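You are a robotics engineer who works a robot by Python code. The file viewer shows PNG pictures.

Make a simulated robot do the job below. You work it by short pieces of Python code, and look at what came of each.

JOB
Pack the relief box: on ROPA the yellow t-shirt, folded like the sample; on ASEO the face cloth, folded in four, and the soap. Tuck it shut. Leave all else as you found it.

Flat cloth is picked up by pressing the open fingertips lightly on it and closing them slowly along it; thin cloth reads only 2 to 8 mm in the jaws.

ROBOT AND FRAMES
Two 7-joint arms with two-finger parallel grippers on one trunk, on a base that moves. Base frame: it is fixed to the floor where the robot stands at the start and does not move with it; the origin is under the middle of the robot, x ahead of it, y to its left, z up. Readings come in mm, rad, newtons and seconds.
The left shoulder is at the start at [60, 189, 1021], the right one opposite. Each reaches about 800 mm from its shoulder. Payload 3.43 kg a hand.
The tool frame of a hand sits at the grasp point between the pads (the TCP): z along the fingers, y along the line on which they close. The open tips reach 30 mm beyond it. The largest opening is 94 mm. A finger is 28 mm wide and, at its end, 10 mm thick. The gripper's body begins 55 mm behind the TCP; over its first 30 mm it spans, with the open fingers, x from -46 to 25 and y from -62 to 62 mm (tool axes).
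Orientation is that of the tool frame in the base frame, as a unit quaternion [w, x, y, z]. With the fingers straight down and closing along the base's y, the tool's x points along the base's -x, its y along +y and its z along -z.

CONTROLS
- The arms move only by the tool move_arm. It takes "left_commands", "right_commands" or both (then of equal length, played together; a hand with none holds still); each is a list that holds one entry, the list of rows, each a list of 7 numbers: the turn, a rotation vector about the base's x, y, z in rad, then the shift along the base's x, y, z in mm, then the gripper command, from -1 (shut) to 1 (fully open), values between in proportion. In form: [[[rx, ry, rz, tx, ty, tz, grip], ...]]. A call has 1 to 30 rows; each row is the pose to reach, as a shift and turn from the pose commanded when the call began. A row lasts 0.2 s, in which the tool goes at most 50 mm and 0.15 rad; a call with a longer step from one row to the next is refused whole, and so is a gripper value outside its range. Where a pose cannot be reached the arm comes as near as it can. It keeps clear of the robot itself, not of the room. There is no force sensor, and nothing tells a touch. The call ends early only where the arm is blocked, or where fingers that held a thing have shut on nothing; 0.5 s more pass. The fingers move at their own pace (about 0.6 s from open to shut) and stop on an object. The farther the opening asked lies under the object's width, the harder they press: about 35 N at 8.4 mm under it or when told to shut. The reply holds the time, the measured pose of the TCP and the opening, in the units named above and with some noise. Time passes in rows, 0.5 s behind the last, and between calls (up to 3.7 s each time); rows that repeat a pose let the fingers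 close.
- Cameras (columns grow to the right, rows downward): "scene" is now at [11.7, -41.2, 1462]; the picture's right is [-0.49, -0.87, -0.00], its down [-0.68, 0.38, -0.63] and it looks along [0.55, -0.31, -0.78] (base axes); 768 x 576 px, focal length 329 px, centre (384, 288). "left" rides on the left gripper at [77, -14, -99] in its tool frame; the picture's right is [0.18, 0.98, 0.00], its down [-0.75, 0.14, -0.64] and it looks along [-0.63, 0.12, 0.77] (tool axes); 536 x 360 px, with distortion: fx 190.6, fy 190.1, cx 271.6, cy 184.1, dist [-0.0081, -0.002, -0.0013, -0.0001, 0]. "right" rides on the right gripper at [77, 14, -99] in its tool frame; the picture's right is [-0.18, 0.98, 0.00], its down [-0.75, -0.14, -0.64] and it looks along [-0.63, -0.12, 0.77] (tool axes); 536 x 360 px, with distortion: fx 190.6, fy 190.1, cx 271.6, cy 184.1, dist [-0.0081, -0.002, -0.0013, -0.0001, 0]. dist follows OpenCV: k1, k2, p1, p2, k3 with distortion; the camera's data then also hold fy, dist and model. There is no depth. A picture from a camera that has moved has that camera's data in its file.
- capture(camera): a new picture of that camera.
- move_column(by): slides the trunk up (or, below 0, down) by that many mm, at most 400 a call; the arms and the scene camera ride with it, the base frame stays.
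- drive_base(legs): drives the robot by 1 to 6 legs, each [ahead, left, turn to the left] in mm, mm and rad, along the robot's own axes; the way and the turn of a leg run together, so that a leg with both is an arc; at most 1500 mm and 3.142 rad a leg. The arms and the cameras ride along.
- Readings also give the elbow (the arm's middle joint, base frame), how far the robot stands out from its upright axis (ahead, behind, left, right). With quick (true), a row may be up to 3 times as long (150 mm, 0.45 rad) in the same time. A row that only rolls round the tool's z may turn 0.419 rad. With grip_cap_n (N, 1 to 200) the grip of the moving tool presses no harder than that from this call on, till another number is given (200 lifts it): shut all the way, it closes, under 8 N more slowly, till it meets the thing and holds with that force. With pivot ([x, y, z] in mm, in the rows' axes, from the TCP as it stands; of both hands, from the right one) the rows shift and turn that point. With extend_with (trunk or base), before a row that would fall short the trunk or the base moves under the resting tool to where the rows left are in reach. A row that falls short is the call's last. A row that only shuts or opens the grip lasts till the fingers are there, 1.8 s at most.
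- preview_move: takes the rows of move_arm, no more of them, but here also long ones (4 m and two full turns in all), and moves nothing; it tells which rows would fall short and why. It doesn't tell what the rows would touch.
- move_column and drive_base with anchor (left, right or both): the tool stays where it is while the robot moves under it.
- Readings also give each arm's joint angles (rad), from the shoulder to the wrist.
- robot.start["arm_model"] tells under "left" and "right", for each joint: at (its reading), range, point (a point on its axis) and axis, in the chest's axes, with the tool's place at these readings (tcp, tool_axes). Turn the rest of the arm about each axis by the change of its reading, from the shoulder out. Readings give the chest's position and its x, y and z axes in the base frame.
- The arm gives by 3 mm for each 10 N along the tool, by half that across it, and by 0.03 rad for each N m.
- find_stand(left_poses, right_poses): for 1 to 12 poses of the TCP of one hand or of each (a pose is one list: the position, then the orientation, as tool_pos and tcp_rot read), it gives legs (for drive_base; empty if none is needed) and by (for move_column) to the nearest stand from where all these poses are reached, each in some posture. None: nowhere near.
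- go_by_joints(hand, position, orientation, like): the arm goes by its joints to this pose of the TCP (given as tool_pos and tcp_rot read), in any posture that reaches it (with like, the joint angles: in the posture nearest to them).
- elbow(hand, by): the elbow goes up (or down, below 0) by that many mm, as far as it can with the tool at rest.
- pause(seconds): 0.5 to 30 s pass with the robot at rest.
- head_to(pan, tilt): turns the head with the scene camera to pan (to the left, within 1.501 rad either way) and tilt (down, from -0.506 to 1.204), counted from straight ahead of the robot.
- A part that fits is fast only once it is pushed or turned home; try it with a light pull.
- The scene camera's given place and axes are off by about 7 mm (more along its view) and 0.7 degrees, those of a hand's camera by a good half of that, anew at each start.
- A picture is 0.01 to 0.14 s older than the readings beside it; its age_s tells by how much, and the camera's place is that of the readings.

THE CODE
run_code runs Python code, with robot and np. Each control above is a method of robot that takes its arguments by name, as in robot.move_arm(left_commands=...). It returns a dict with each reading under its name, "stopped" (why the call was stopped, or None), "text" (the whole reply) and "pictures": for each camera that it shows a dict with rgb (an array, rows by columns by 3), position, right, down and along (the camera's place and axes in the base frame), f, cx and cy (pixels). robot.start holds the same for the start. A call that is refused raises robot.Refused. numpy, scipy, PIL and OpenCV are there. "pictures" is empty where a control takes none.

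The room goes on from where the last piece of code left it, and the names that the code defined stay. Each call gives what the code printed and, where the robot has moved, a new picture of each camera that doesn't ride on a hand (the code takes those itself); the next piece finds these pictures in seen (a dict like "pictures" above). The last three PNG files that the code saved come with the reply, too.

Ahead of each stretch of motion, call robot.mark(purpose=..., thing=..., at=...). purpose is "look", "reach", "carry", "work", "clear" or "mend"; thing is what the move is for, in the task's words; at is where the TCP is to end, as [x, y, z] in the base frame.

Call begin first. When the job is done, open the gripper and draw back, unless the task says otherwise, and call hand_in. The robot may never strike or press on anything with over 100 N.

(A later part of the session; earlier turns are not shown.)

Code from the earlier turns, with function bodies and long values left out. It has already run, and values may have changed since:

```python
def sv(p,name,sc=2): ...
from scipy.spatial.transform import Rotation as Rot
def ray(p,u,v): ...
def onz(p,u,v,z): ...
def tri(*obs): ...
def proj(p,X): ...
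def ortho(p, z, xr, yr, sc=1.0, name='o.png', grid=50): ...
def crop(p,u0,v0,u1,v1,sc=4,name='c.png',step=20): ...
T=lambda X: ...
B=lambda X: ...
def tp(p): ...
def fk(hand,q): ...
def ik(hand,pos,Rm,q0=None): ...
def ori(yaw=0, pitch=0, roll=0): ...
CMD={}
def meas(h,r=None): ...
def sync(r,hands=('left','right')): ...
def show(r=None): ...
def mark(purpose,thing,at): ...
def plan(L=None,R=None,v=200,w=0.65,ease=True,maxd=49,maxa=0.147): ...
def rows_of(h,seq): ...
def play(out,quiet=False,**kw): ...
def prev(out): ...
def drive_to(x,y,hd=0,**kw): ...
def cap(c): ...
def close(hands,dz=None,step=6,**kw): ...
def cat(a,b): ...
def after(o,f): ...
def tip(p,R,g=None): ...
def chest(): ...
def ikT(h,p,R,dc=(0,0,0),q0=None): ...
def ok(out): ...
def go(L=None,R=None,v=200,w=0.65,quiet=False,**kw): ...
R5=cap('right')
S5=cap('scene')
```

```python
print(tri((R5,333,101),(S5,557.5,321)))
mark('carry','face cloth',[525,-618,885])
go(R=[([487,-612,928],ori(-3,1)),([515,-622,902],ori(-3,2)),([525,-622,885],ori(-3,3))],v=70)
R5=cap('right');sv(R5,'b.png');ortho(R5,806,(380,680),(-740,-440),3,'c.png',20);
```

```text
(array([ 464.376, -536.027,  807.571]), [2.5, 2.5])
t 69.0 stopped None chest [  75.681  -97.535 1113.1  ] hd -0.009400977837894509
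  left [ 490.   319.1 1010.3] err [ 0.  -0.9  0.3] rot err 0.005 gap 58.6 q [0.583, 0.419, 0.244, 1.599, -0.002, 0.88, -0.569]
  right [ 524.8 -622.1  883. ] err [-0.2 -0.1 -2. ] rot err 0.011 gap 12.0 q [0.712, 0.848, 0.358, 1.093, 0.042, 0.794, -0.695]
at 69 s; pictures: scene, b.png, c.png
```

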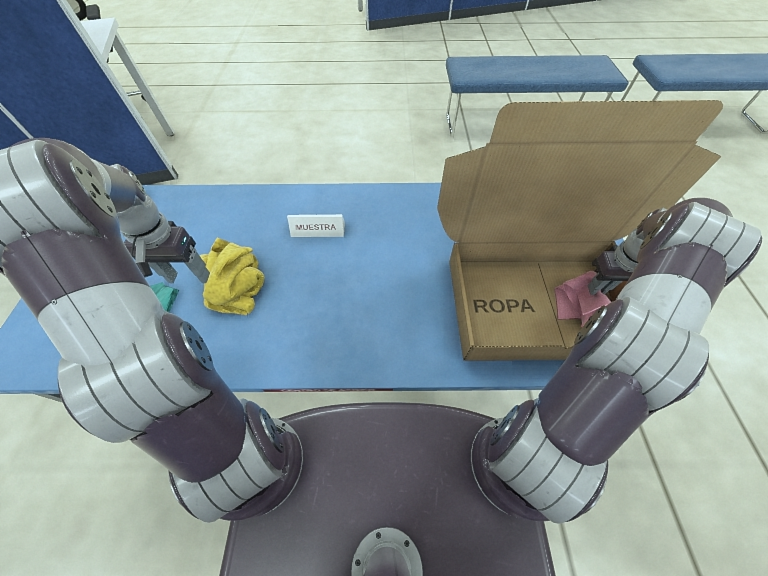

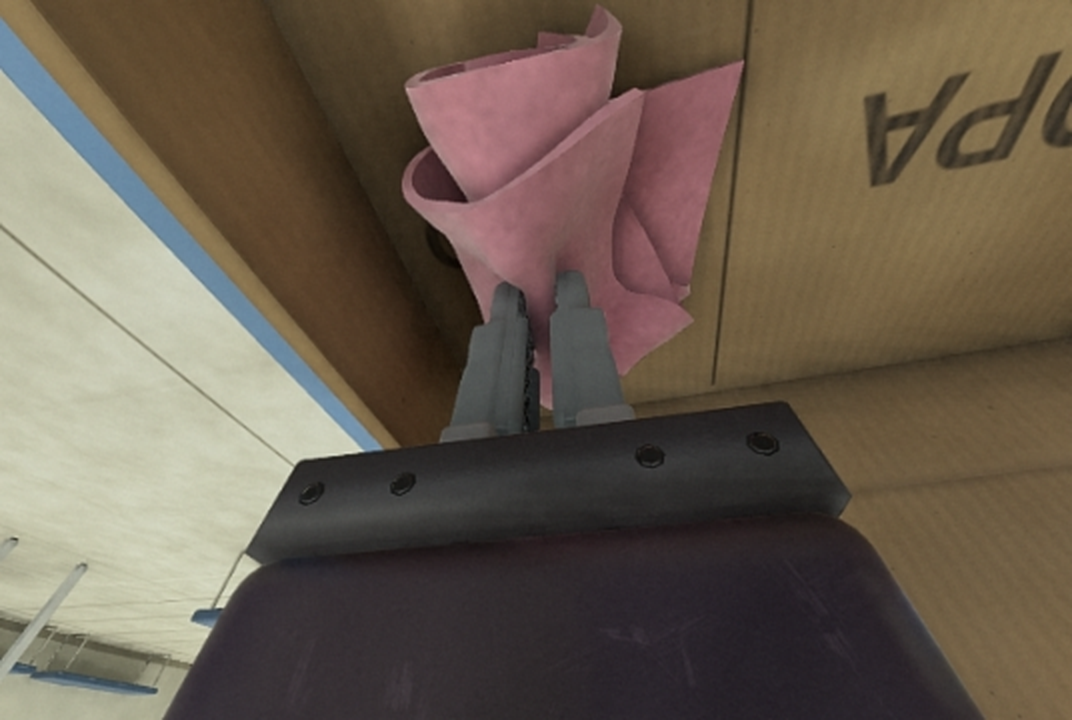

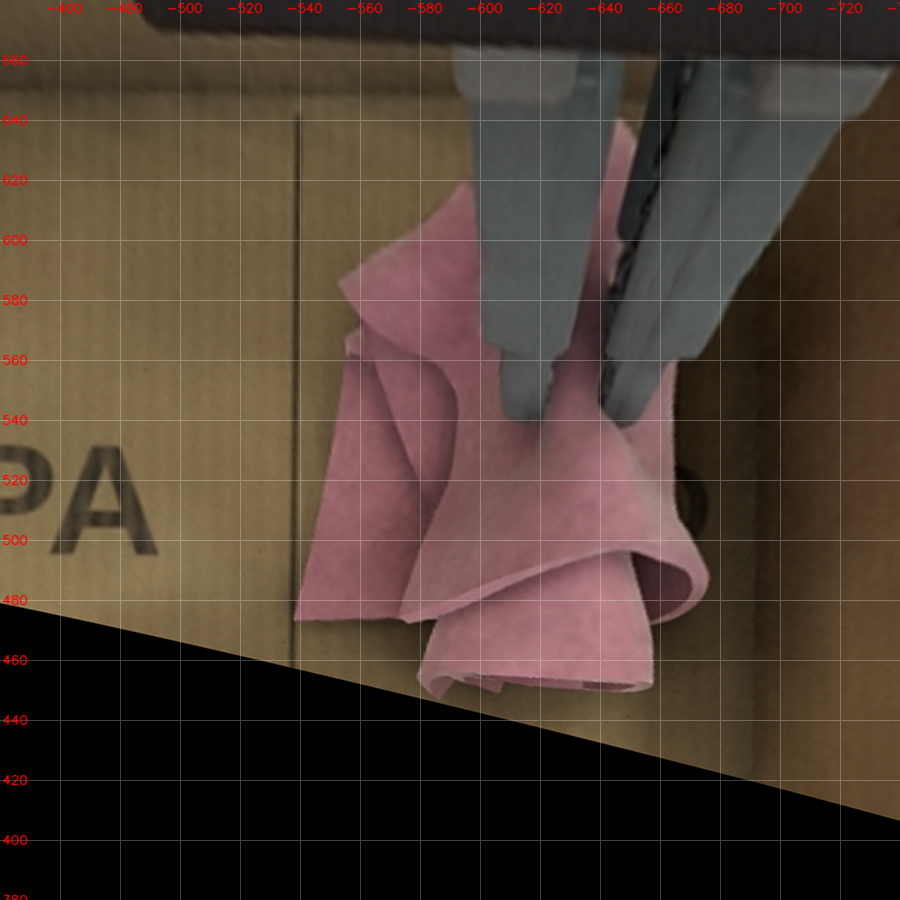

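```python
mark('carry','face cloth',[530,-615,850])
go(R=[([527,-644,869],ori(-3,3))],v=50,quiet=True)
R5=cap('right');sv(R5,'a.png')
go(R=[([529,-628,860],ori(-3,2)),([530,-612,852],ori(-3,1))],v=45)
R5=cap('right');sv(R5,'b.png');ortho(R5,808,(380,680),(-740,-440),3,'c.png',20);
```

```text
t 71.3 stopped None chest [  75.583  -97.514 1113.1  ] hd -0.011400977837894483
  left [ 490.1  319.  1010.3] err [ 0.1 -1.   0.3] rot err 0.005 gap 58.6 q [0.581, 0.421, 0.244, 1.599, -0.002, 0.88, -0.569]
  right [ 529.7 -612.9  852. ] err [-0.3 -0.9  0. ] rot err 0.016 gap 12.0 q [0.681, 0.923, 0.361, 1.052, 0.007, 0.777, -0.641]
at 71 s; pictures: scene, a.png, b.png, c.png
```

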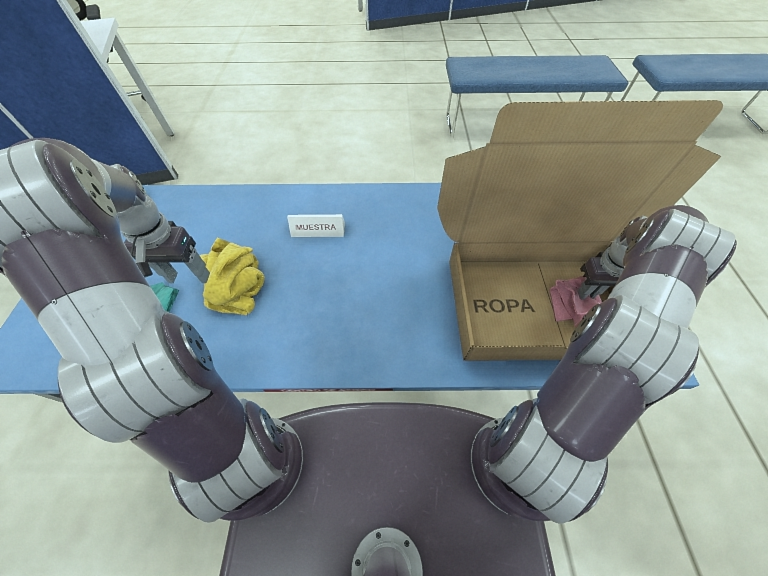

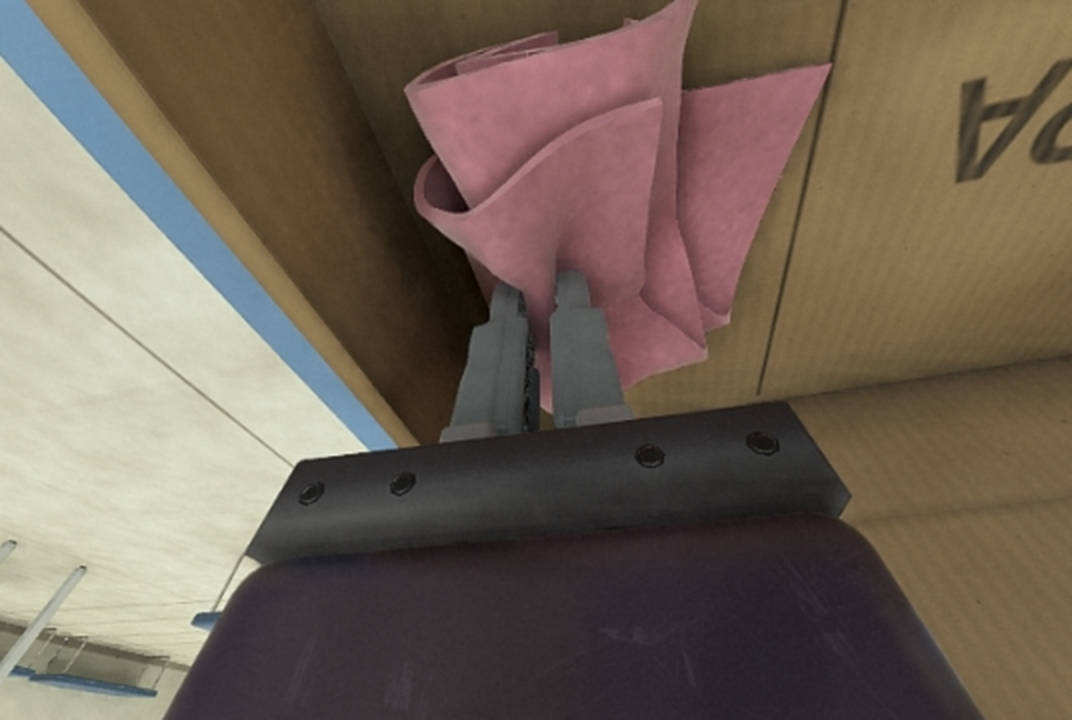

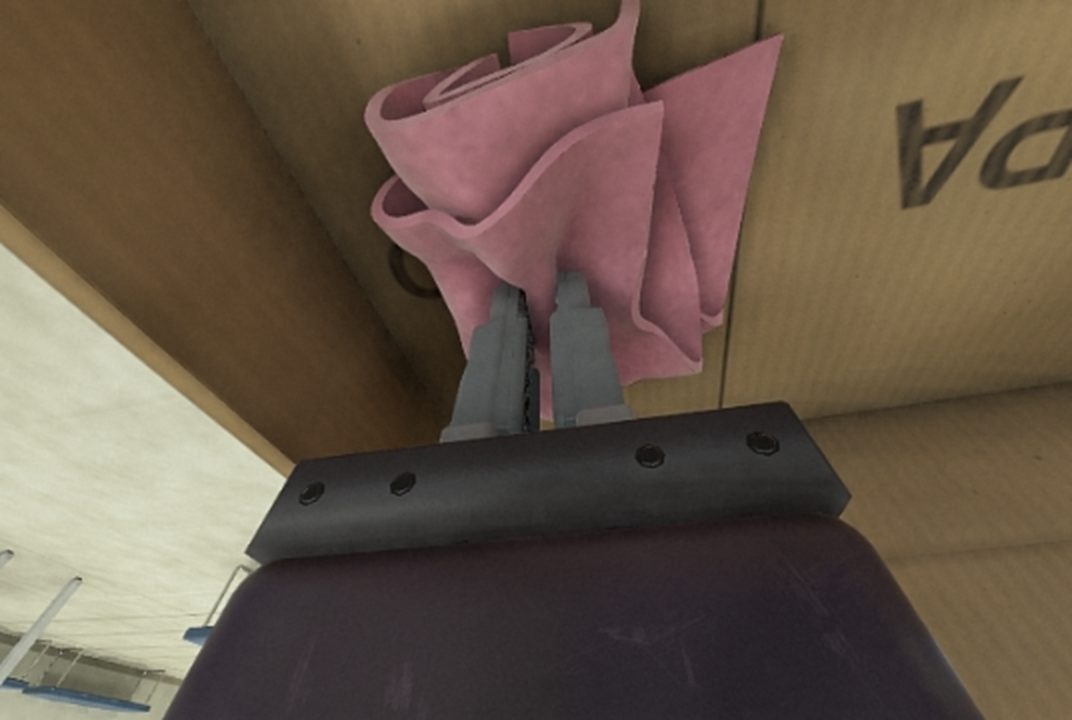

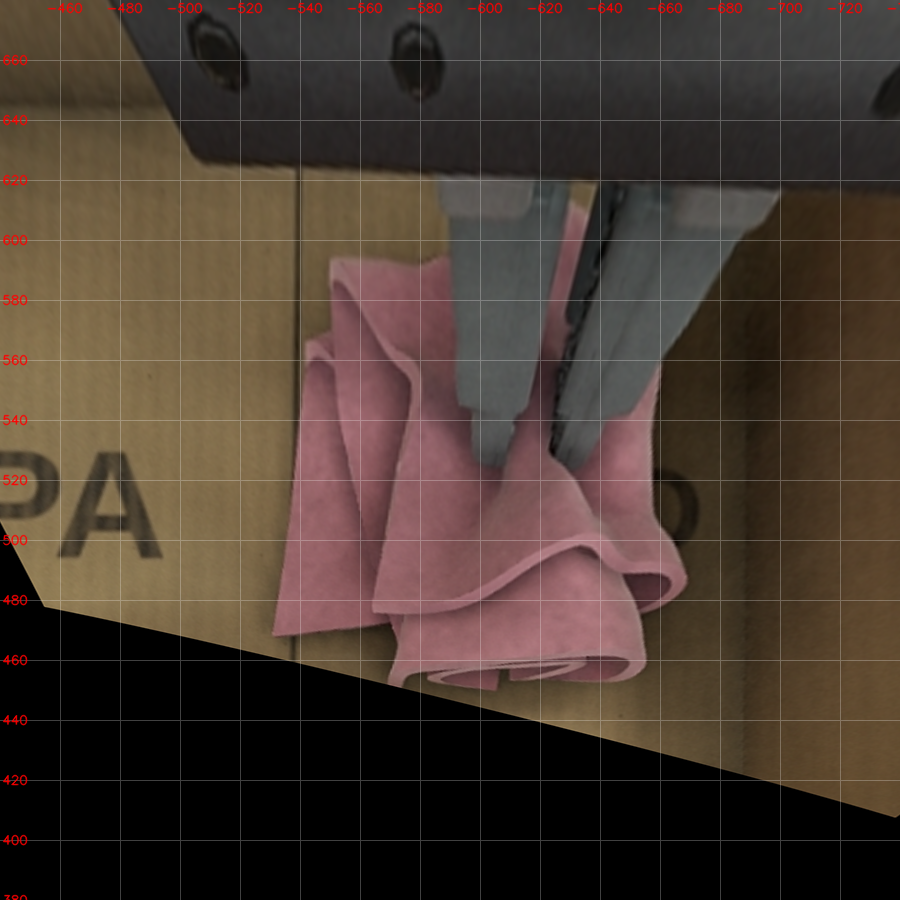

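```python
mark('clear','face cloth',[510,-615,930])
p,Rr,_=CMD['right']
o={'right':[(np.array([530,-615,z]),Rr,g) for z,g in((850,20),(848,32),(846,44),(845,56),(845,66))]}
o=after(o,lambda:plan(R=[([528,-615,880],),([500,-612,935],)],v=110))
play(o)
R5=cap('right');S5=cap('scene');sv(R5,'b.png');ortho(R5,810,(380,680),(-740,-440),3,'c.png',20);
```

```text
t 73.8 stopped None chest [  75.605  -97.416 1113.1  ] hd -0.009400977837894509
  left [ 490.2  319.1 1010.3] err [ 0.2 -0.9  0.3] rot err 0.005 gap 58.6 q [0.581, 0.421, 0.244, 1.597, -0.003, 0.881, -0.569]
  right [ 500.  -612.1  933.9] err [ 0.  -0.1 -1.1] rot err 0.016 gap 66.0 q [0.719, 0.677, 0.37, 1.216, 0.005, 0.85, -0.677]
at 74 s; pictures: scene, b.png, c.png
```

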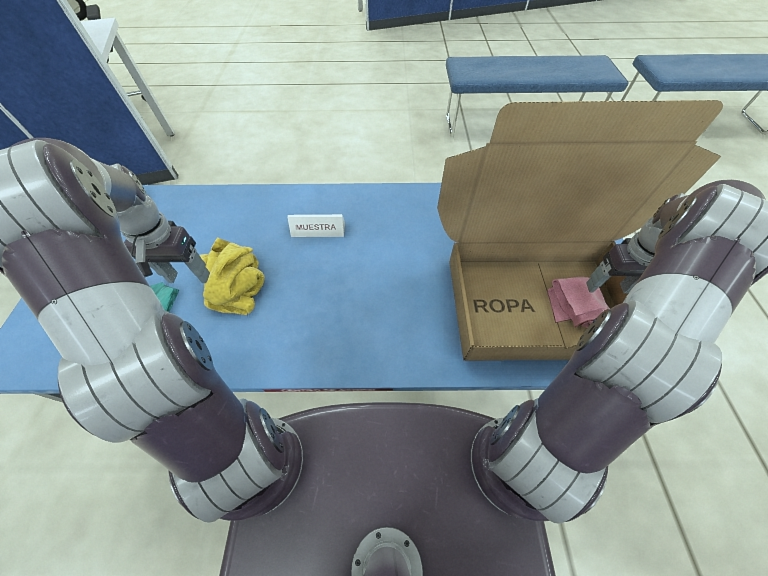

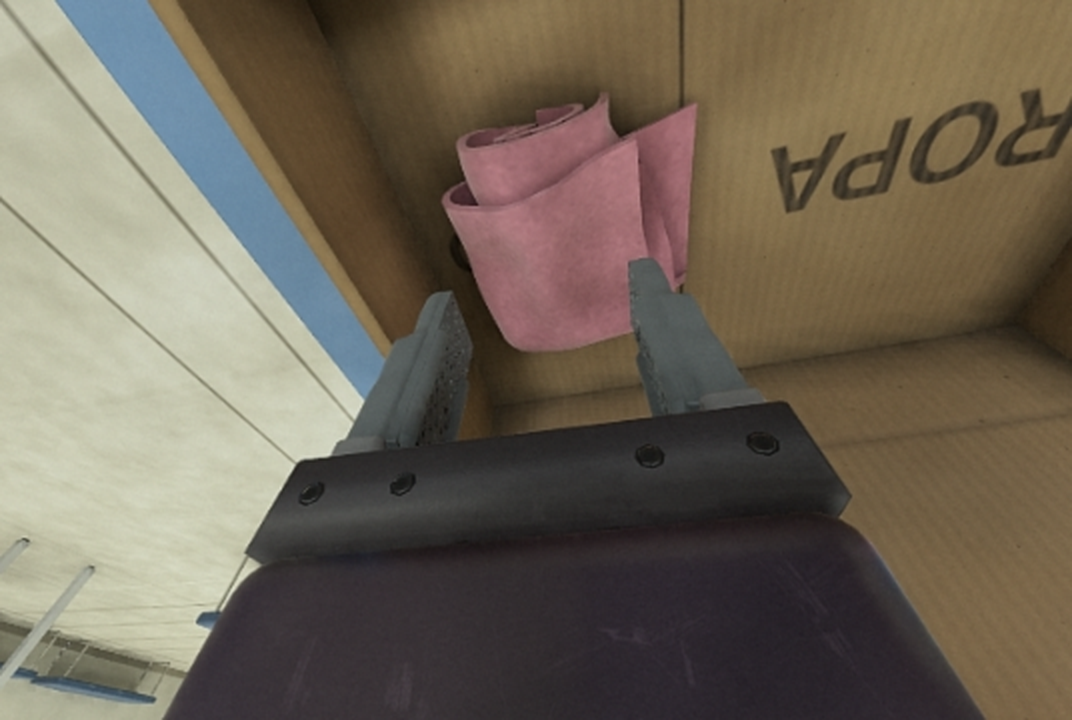

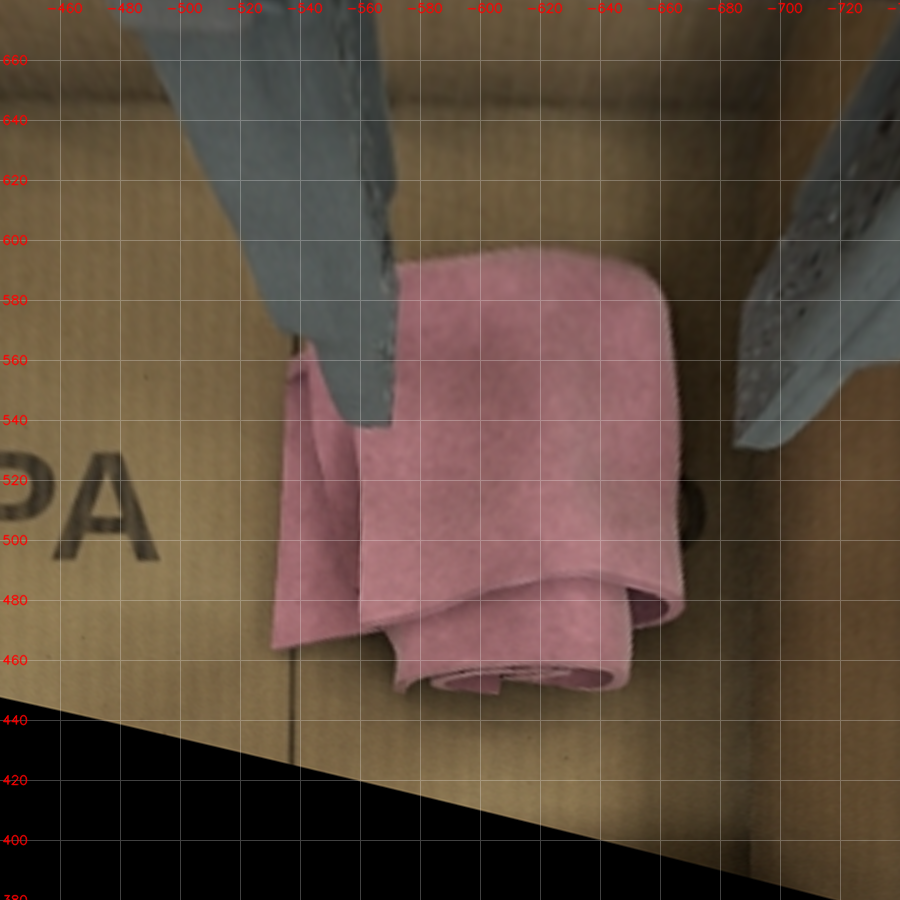

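```python
mark('mend','face cloth',[526,-580,842])
k=tip([528,-584,812],ori(-1,0,-8),36)
go(R=[(k[0]+[-4,2,30],k[1],36),k],v=[110,45])
R5=cap('right');sv(R5,'a.png')
play(close(['right']))
R5=cap('right');sv(R5,'b.png')
```

```text
t 75.6 stopped None chest [  74.59   -95.967 1113.4  ] hd -0.009400977837894509
  left [ 489.6  320.3 1010.1] err [-0.4  0.3  0.1] rot err 0.004 gap 58.6 q [0.581, 0.422, 0.244, 1.597, -0.003, 0.88, -0.569]
  right [ 527.5 -579.   844.1] err [-0.5  0.8  2.4] rot err 0.019 gap 36.0 q [0.578, 0.806, 0.469, 1.19, -0.227, 0.595, -0.387]
t 78.0 stopped None chest [  74.895  -96.443 1113.3  ] hd -0.009400977837894509
  left [ 489.9  319.8 1010.3] err [-0.1 -0.2  0.3] rot err 0.004 gap 58.6 q [0.581, 0.421, 0.244, 1.597, -0.003, 0.881, -0.569]
  right [ 528.8 -579.9  845.1] err [ 0.8 -0.1  3.4] rot err 0.024 gap 7.7 q [0.576, 0.801, 0.471, 1.192, -0.23, 0.59, -0.377]
at 78 s; pictures: scene, a.png, b.png
```

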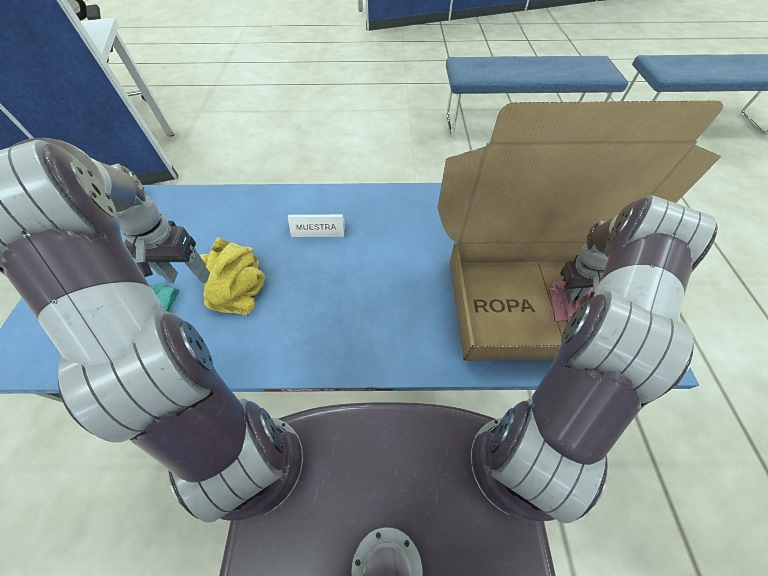

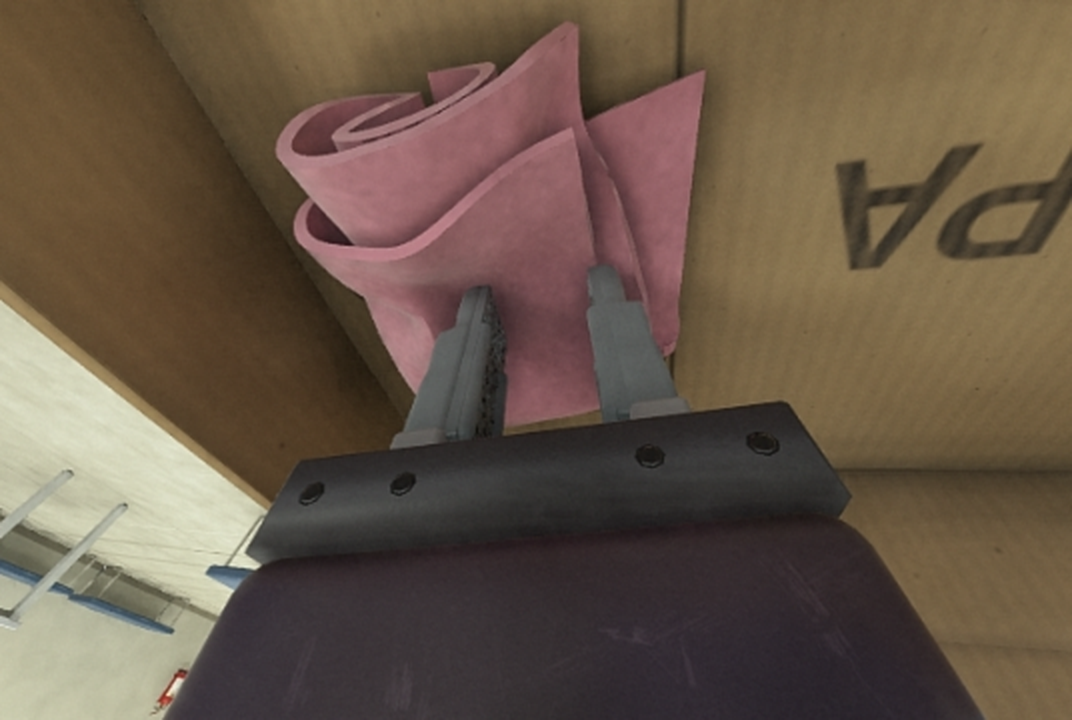

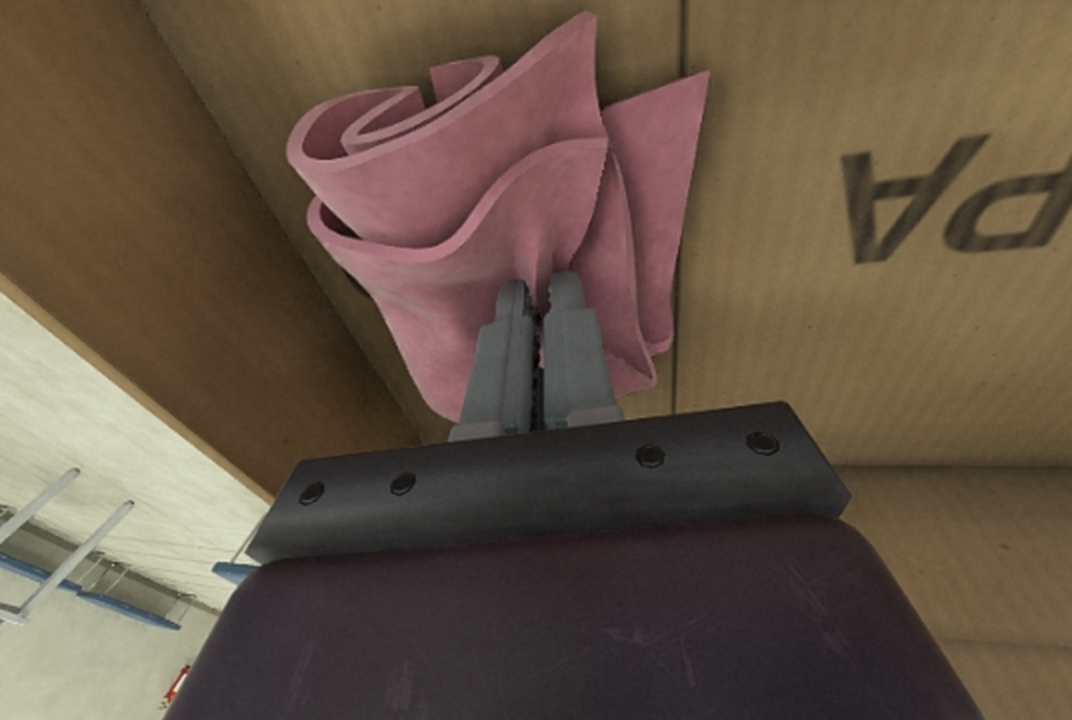

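```python
mark('mend','face cloth',[527,-600,890])
go(R=[([527,-586,865],),([527,-600,890],)],v=70)
R5=cap('right');S5=cap('scene');sv(R5,'b.png');crop(S5,520,250,660,370,7,'c.png');
```

```text
t 79.3 stopped None chest [  75.94   -97.285 1113.1  ] hd -0.009400977837894509
  left [ 490.4  319.2 1010.3] err [ 0.4 -0.8  0.3] rot err 0.005 gap 58.6 q [0.581, 0.419, 0.244, 1.599, -0.002, 0.881, -0.569]
  right [ 526.6 -600.4  888.9] err [-0.4 -0.4 -1.1] rot err 0.016 gap 7.0 q [0.616, 0.747, 0.419, 1.194, -0.188, 0.695, -0.463]
at 79 s; pictures: scene, b.png, c.png
```

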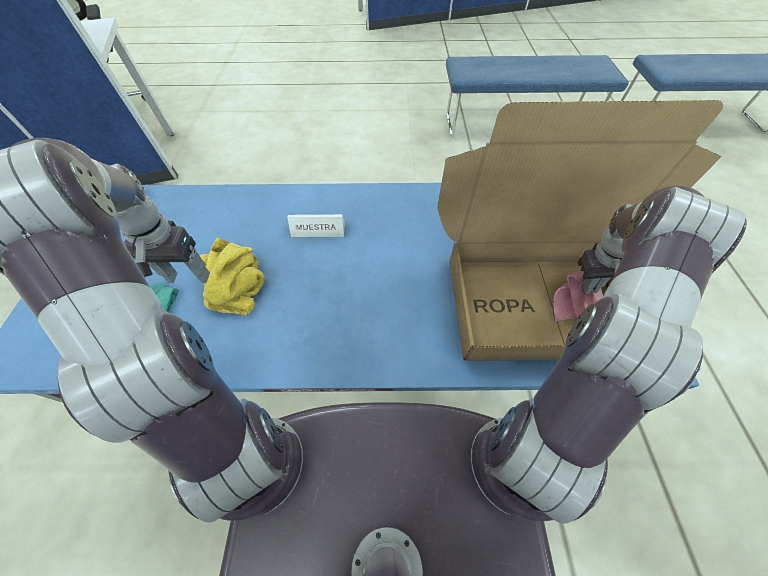

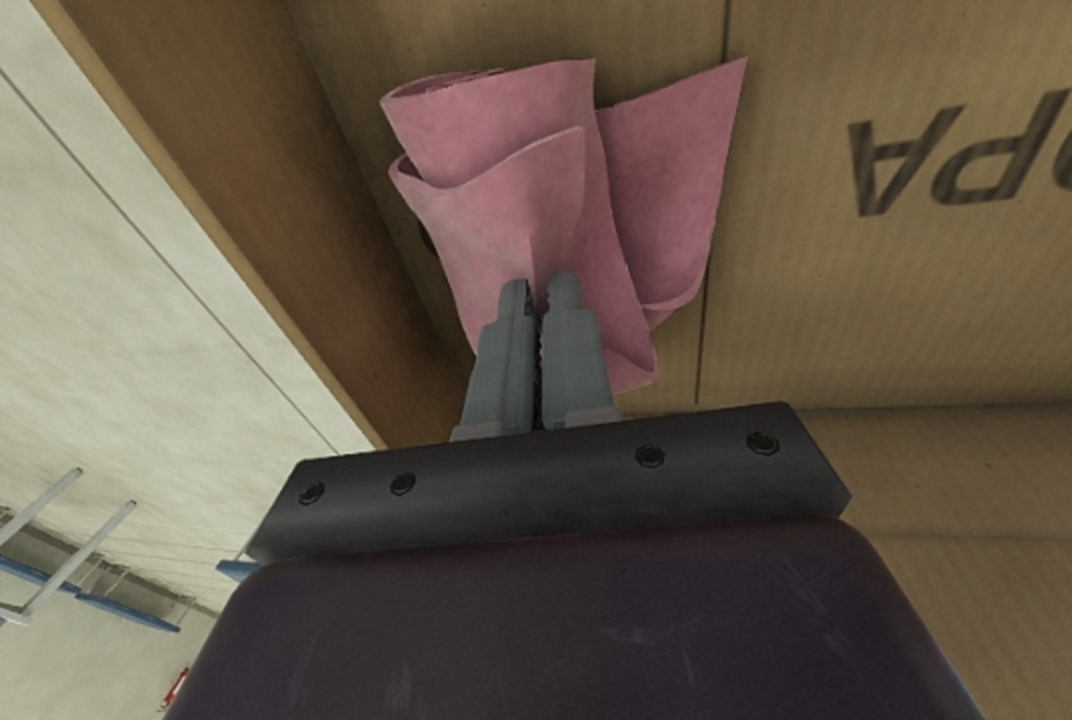

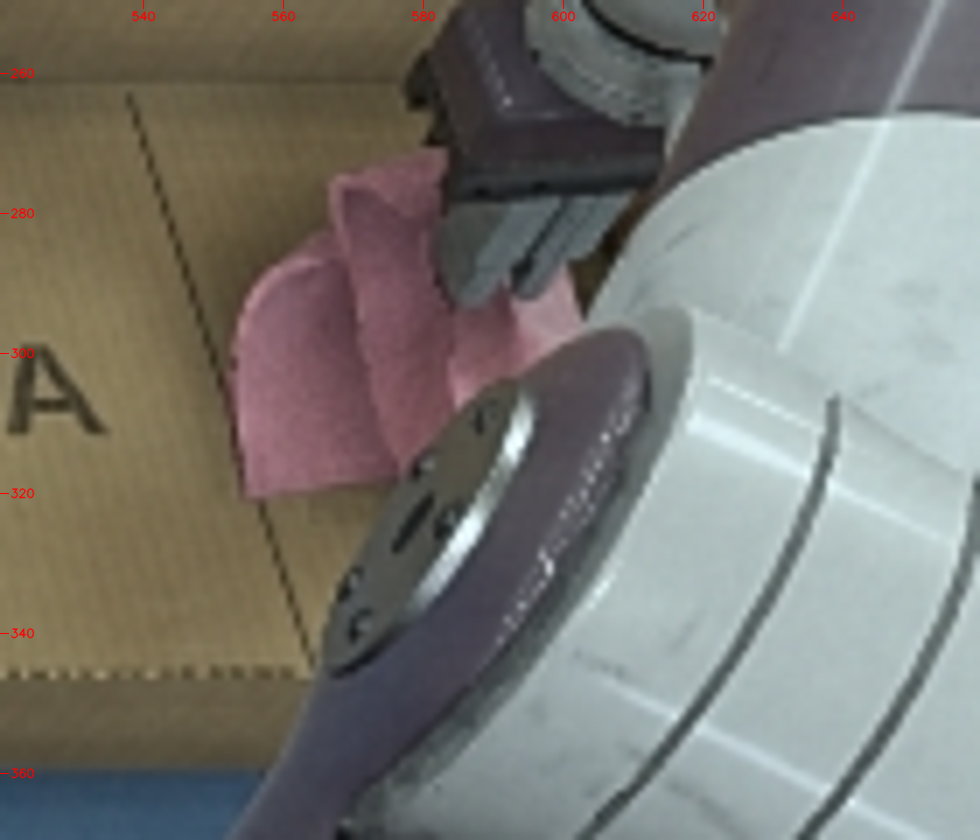

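```python
mark('mend','face cloth',[527,-635,960])
go(R=[([527,-618,925],),([527,-635,960],ori(-1,3,-8))],v=80)
R5=cap('right');S5=cap('scene');sv(R5,'b.png');crop(S5,520,250,660,370,7,'c.png');
```

```text
t 80.6 stopped None chest [  75.919  -97.382 1113.1  ] hd -0.009400977837894509
  left [ 490.5  319.1 1010.3] err [ 0.5 -0.9  0.3] rot err 0.005 gap 58.6 q [0.581, 0.421, 0.244, 1.597, -0.002, 0.881, -0.569]
  right [ 526.8 -635.5  958.5] err [-0.2 -0.5 -1.5] rot err 0.017 gap 7.0 q [0.686, 0.688, 0.335, 1.159, -0.106, 0.819, -0.609]
at 81 s; pictures: scene, b.png, c.png
```

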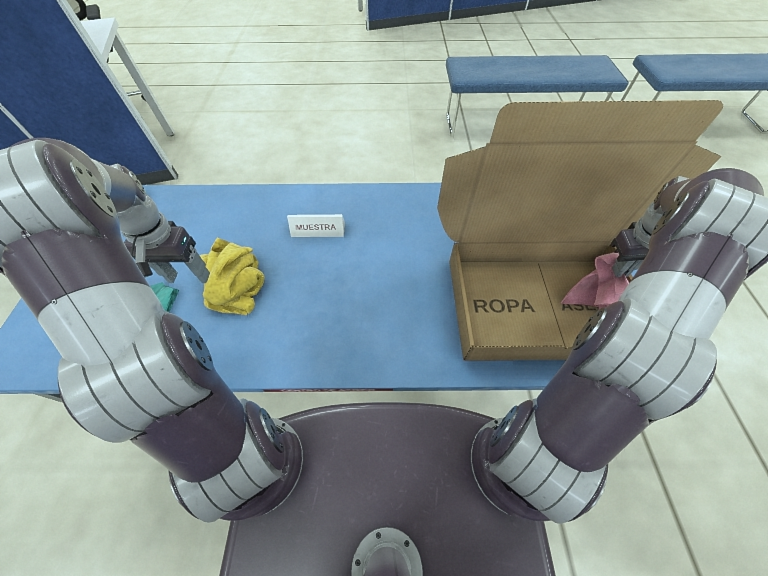

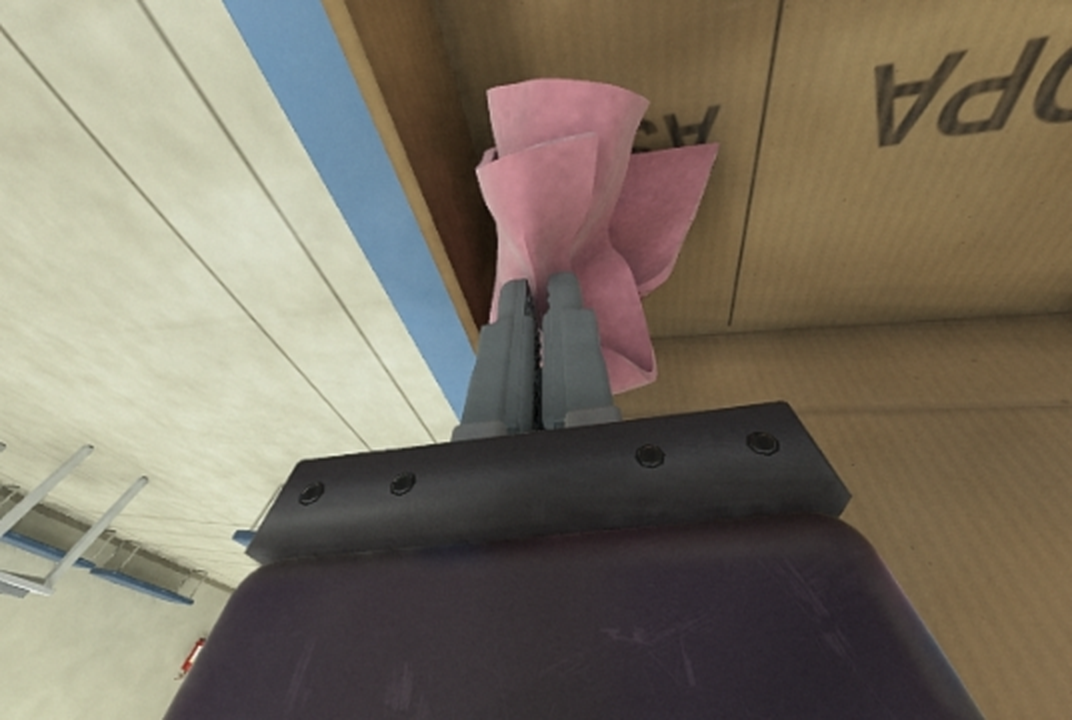

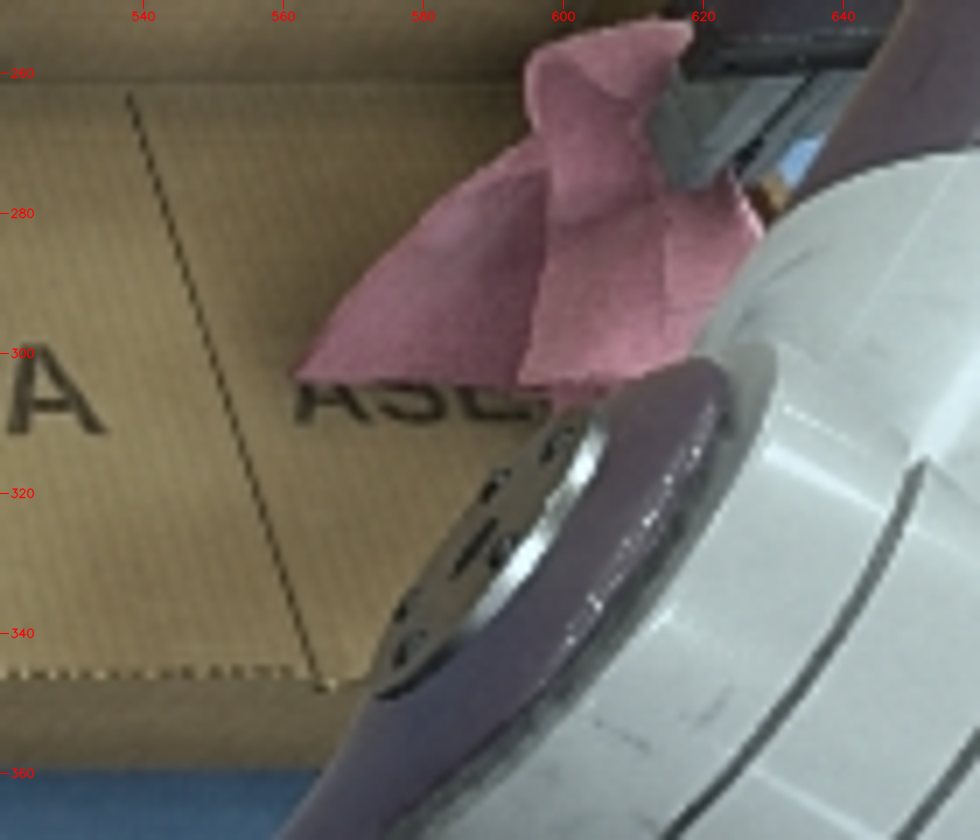

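```python
mark('mend','face cloth',[500,-590,1085])
go(R=[([520,-625,1020],ori(-1,8,-8)),([500,-590,1085],ori(-1,12,-6))],v=130)
R5=cap('right');S5=cap('scene');sv(R5,'b.png');crop(S5,520,190,700,370,6,'c.png');
```

```text
t 82.7 stopped None chest [  75.571  -97.102 1113.1  ] hd -0.009400977837894509
  left [ 490.6  319.3 1010.1] err [ 0.6 -0.7  0.1] rot err 0.005 gap 58.6 q [0.581, 0.421, 0.244, 1.597, -0.003, 0.881, -0.569]
  right [ 500.1 -590.  1083.9] err [ 0.1 -0.  -1.1] rot err 0.013 gap 7.0 q [0.705, 0.305, 0.325, 1.398, 0.068, 0.874, -0.742]
at 83 s; pictures: scene, b.png, c.png
```

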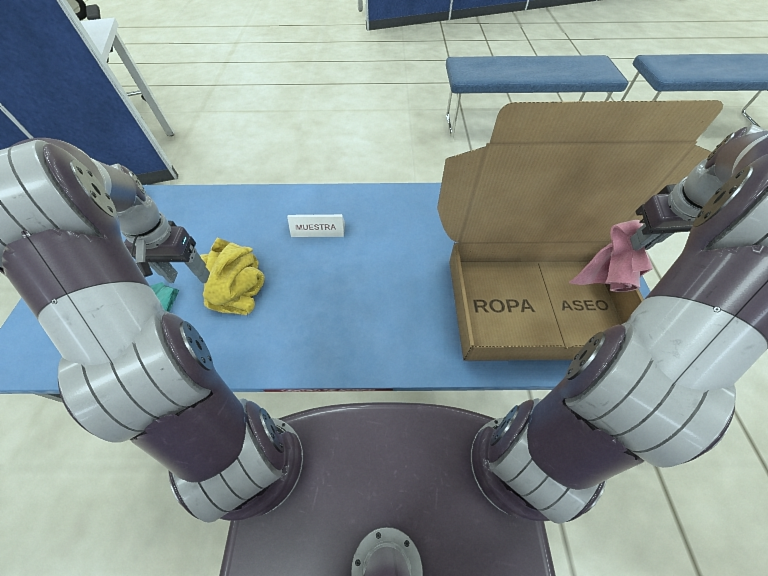

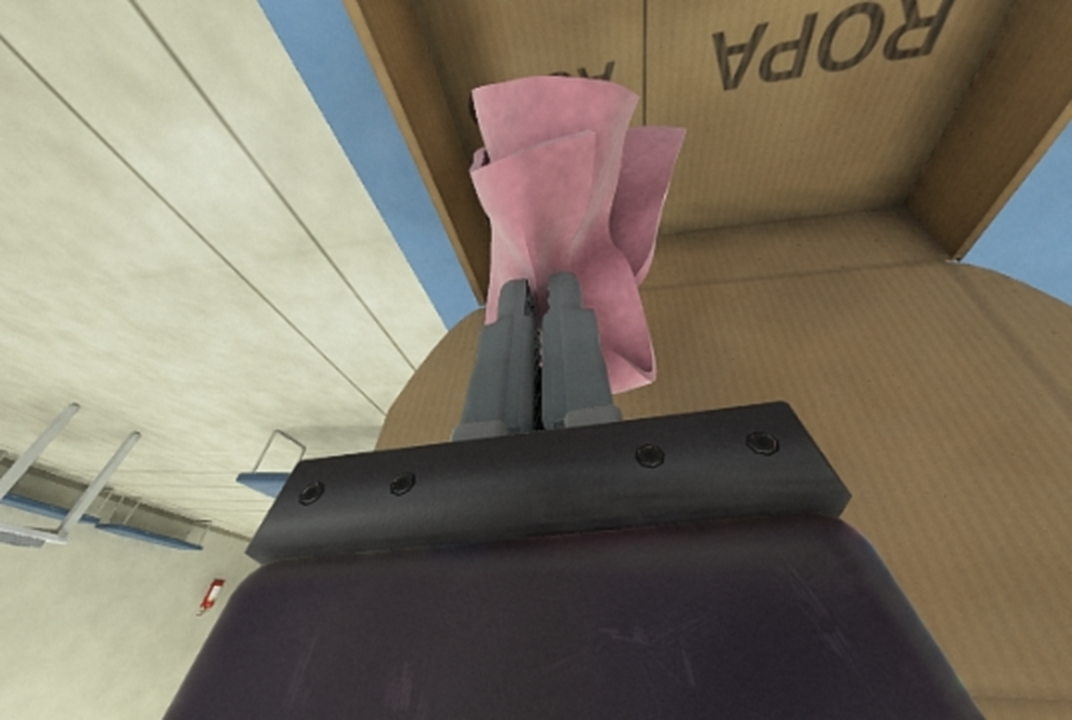

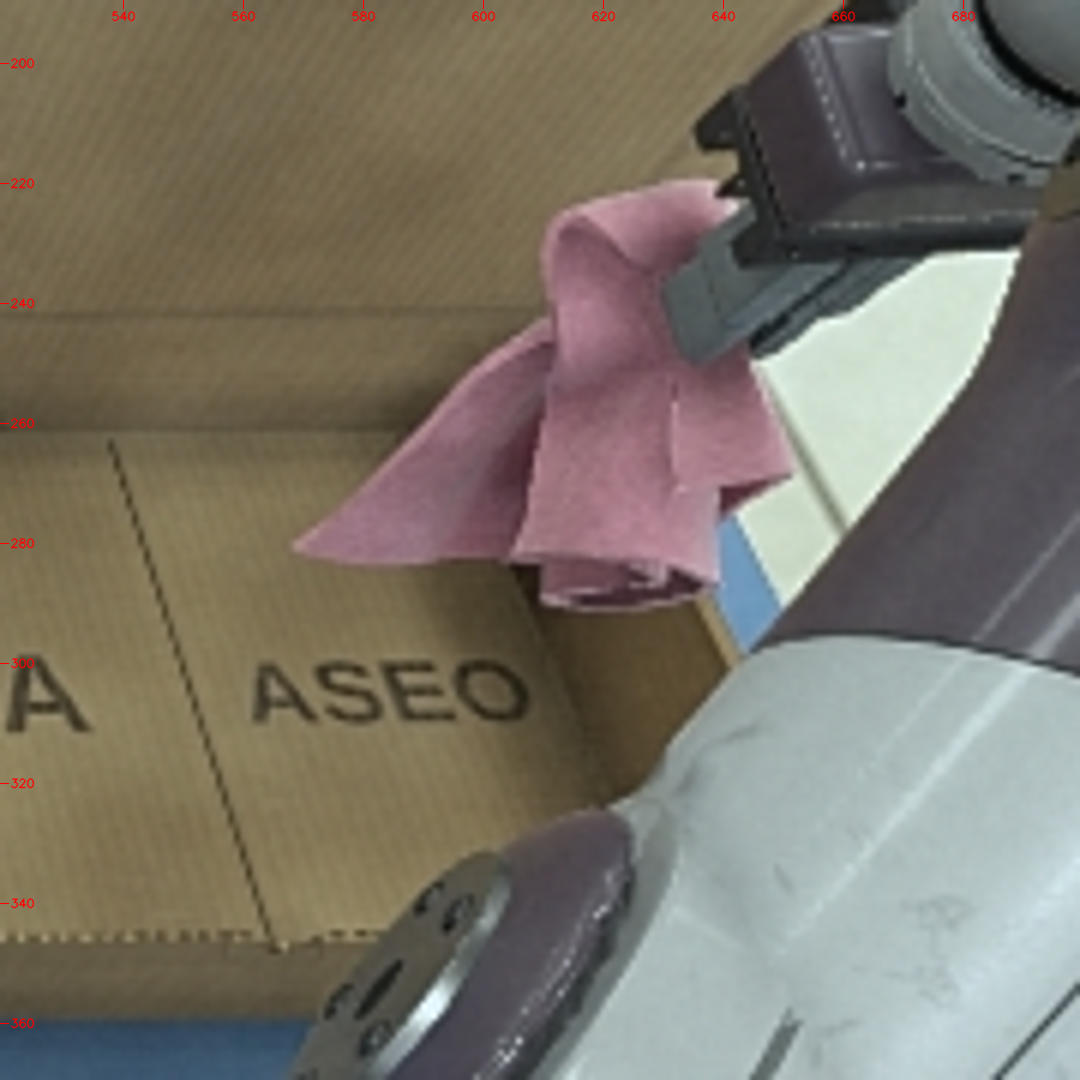

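```python
mark('mend','face cloth',[470,-120,1050])
gl=ori(0,0,0)
# left camera is turned to look at the bundle from the side
Rl=Rot.from_euler('x',-35,degrees=True).as_matrix()@ori(-90)
o=plan(L=[([470,220,1000],Rot.from_euler('x',-15,degrees=True).as_matrix()@ori(-45)),([440,110,960],Rl,60)],R=[([480,-350,1080],ori(-1,8,0)),([470,-120,1060],ori(0,5,10))],v=200)
play(ok(o))
L5=cap('left');R5=cap('right');S5=cap('scene');sv(L5,'a.png');sv(R5,'b.png');crop(S5,310,190,490,370,6,'c.png');
```

```text
t 86.5 stopped None chest [  75.133  -96.29  1113.1  ] hd -0.009400977837894509
  left [440.3 109.8 960.3] err [ 0.3 -0.2  0.3] rot err 0.004 gap 58.6 q [0.429, 0.25, 0.546, 1.869, 0.733, 0.901, -2.578]
  right [ 469.8 -119.1 1059. ] err [-0.2  0.9 -1. ] rot err 0.022 gap 6.5 q [-0.41, 0.037, 0.433, 1.752, 0.152, 0.778, 0.314]
at 87 s; pictures: scene, a.png, b.png, c.png
```

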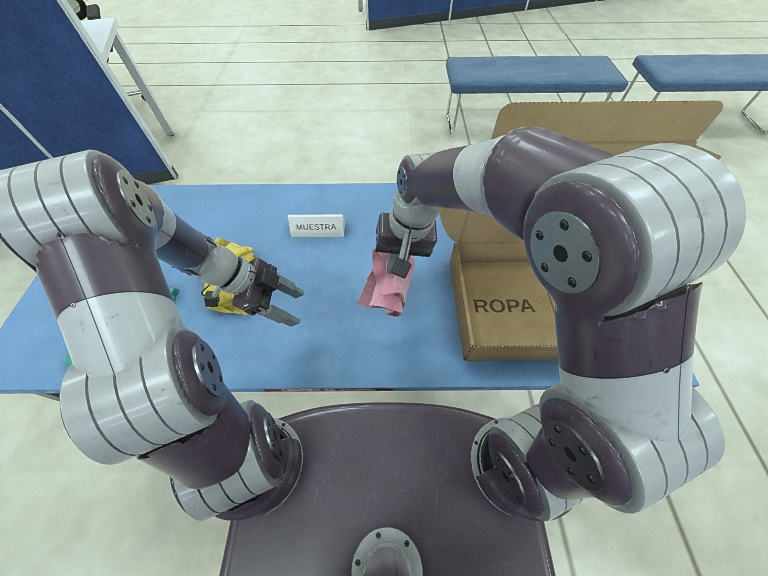

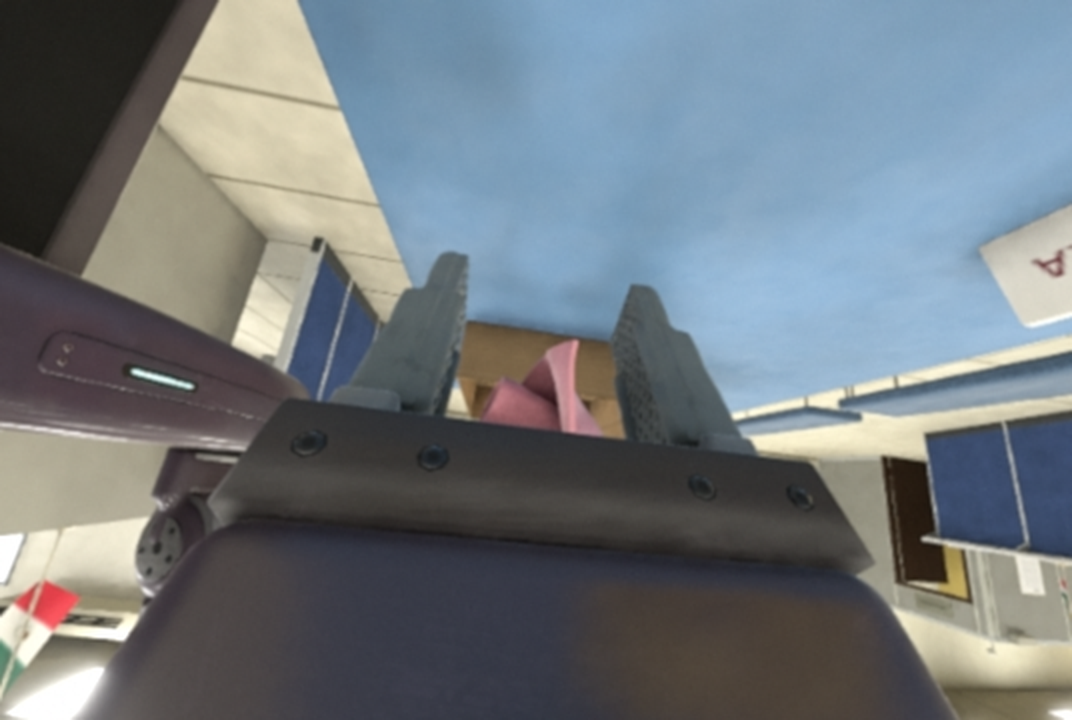

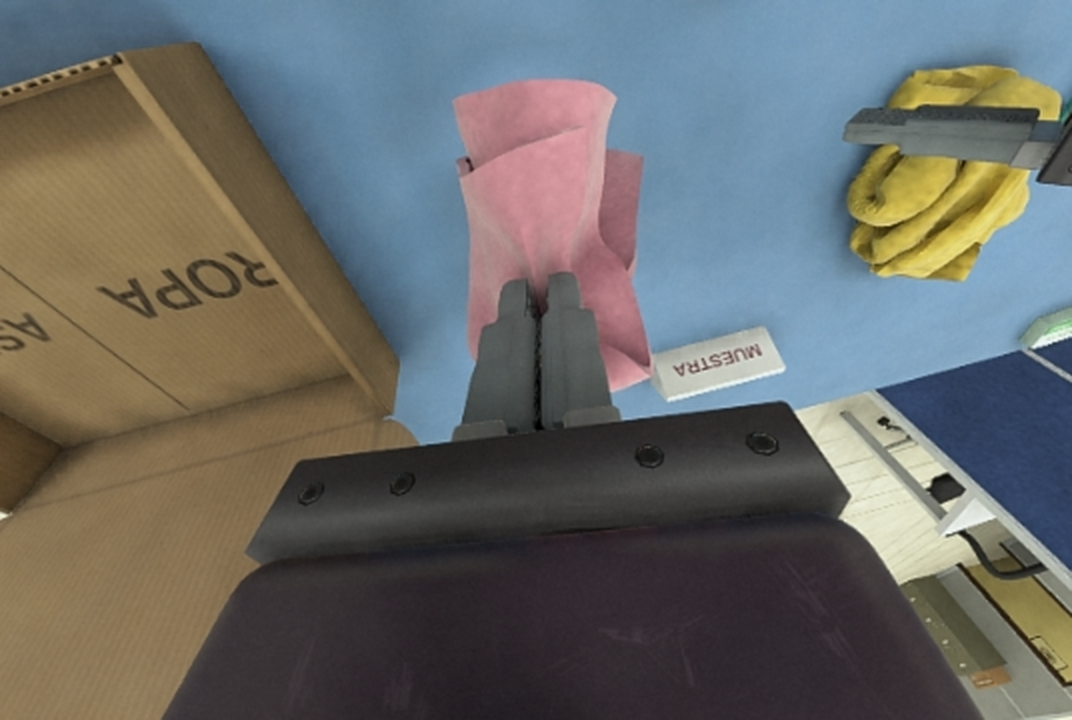

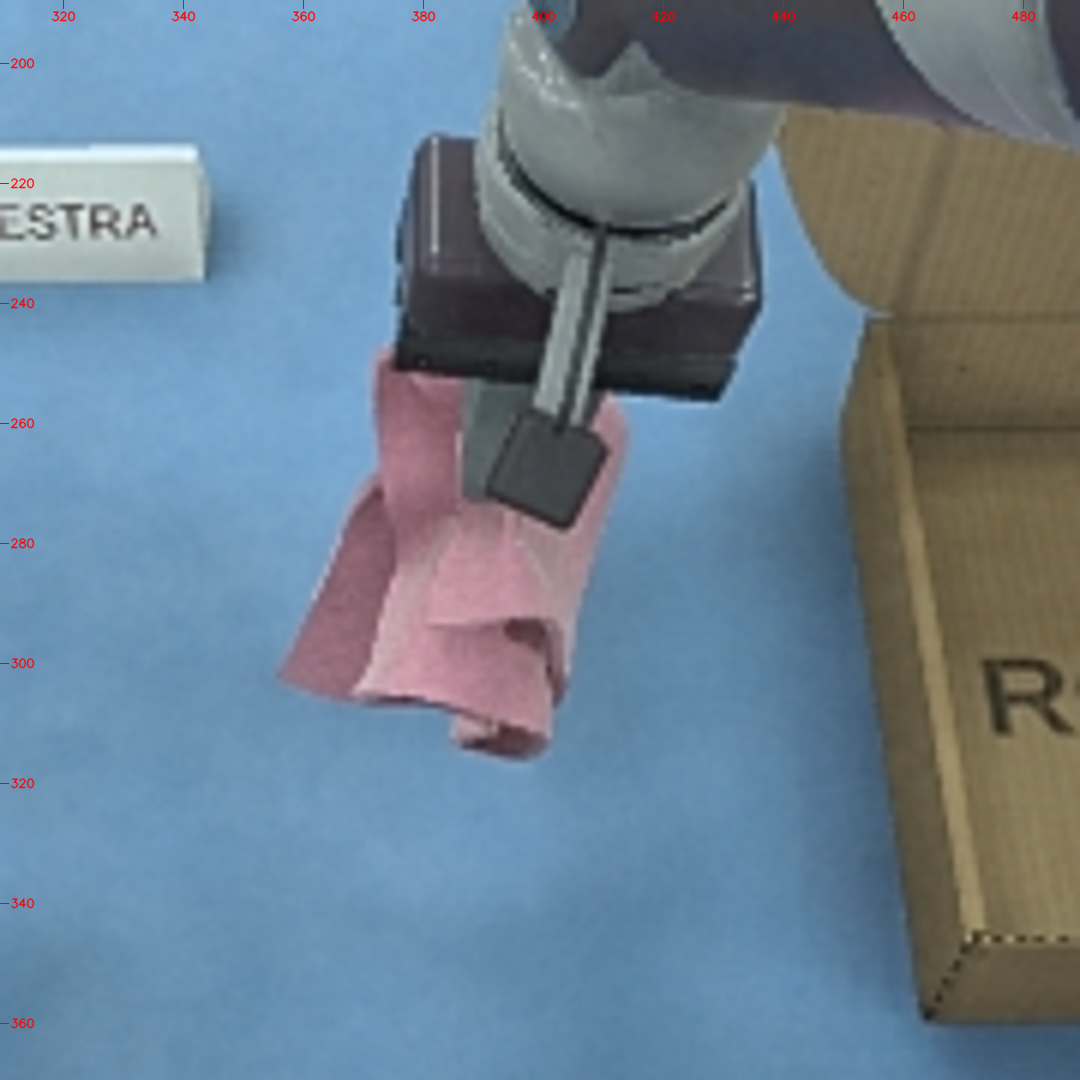

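```python
mark('mend','face cloth',[455,-90,975])
go(R=[([455,-90,975],ori(0,2,5))],v=110)
L5=cap('left');crop(L5,200,90,340,230,7,'a.png');
```

```text
t 88.9 stopped None chest [  75.295  -96.018 1113.1  ] hd -0.009400977837894509
  left [440.3 110.2 960.3] err [0.3 0.2 0.3] rot err 0.005 gap 58.6 q [0.431, 0.25, 0.546, 1.869, 0.733, 0.901, -2.576]
  right [455.  -89.5 973.8] err [-0.   0.5 -1.2] rot err 0.016 gap 6.5 q [-0.532, 0.195, 0.527, 1.73, 0.079, 0.613, 0.468]
at 89 s; pictures: scene, a.png
```

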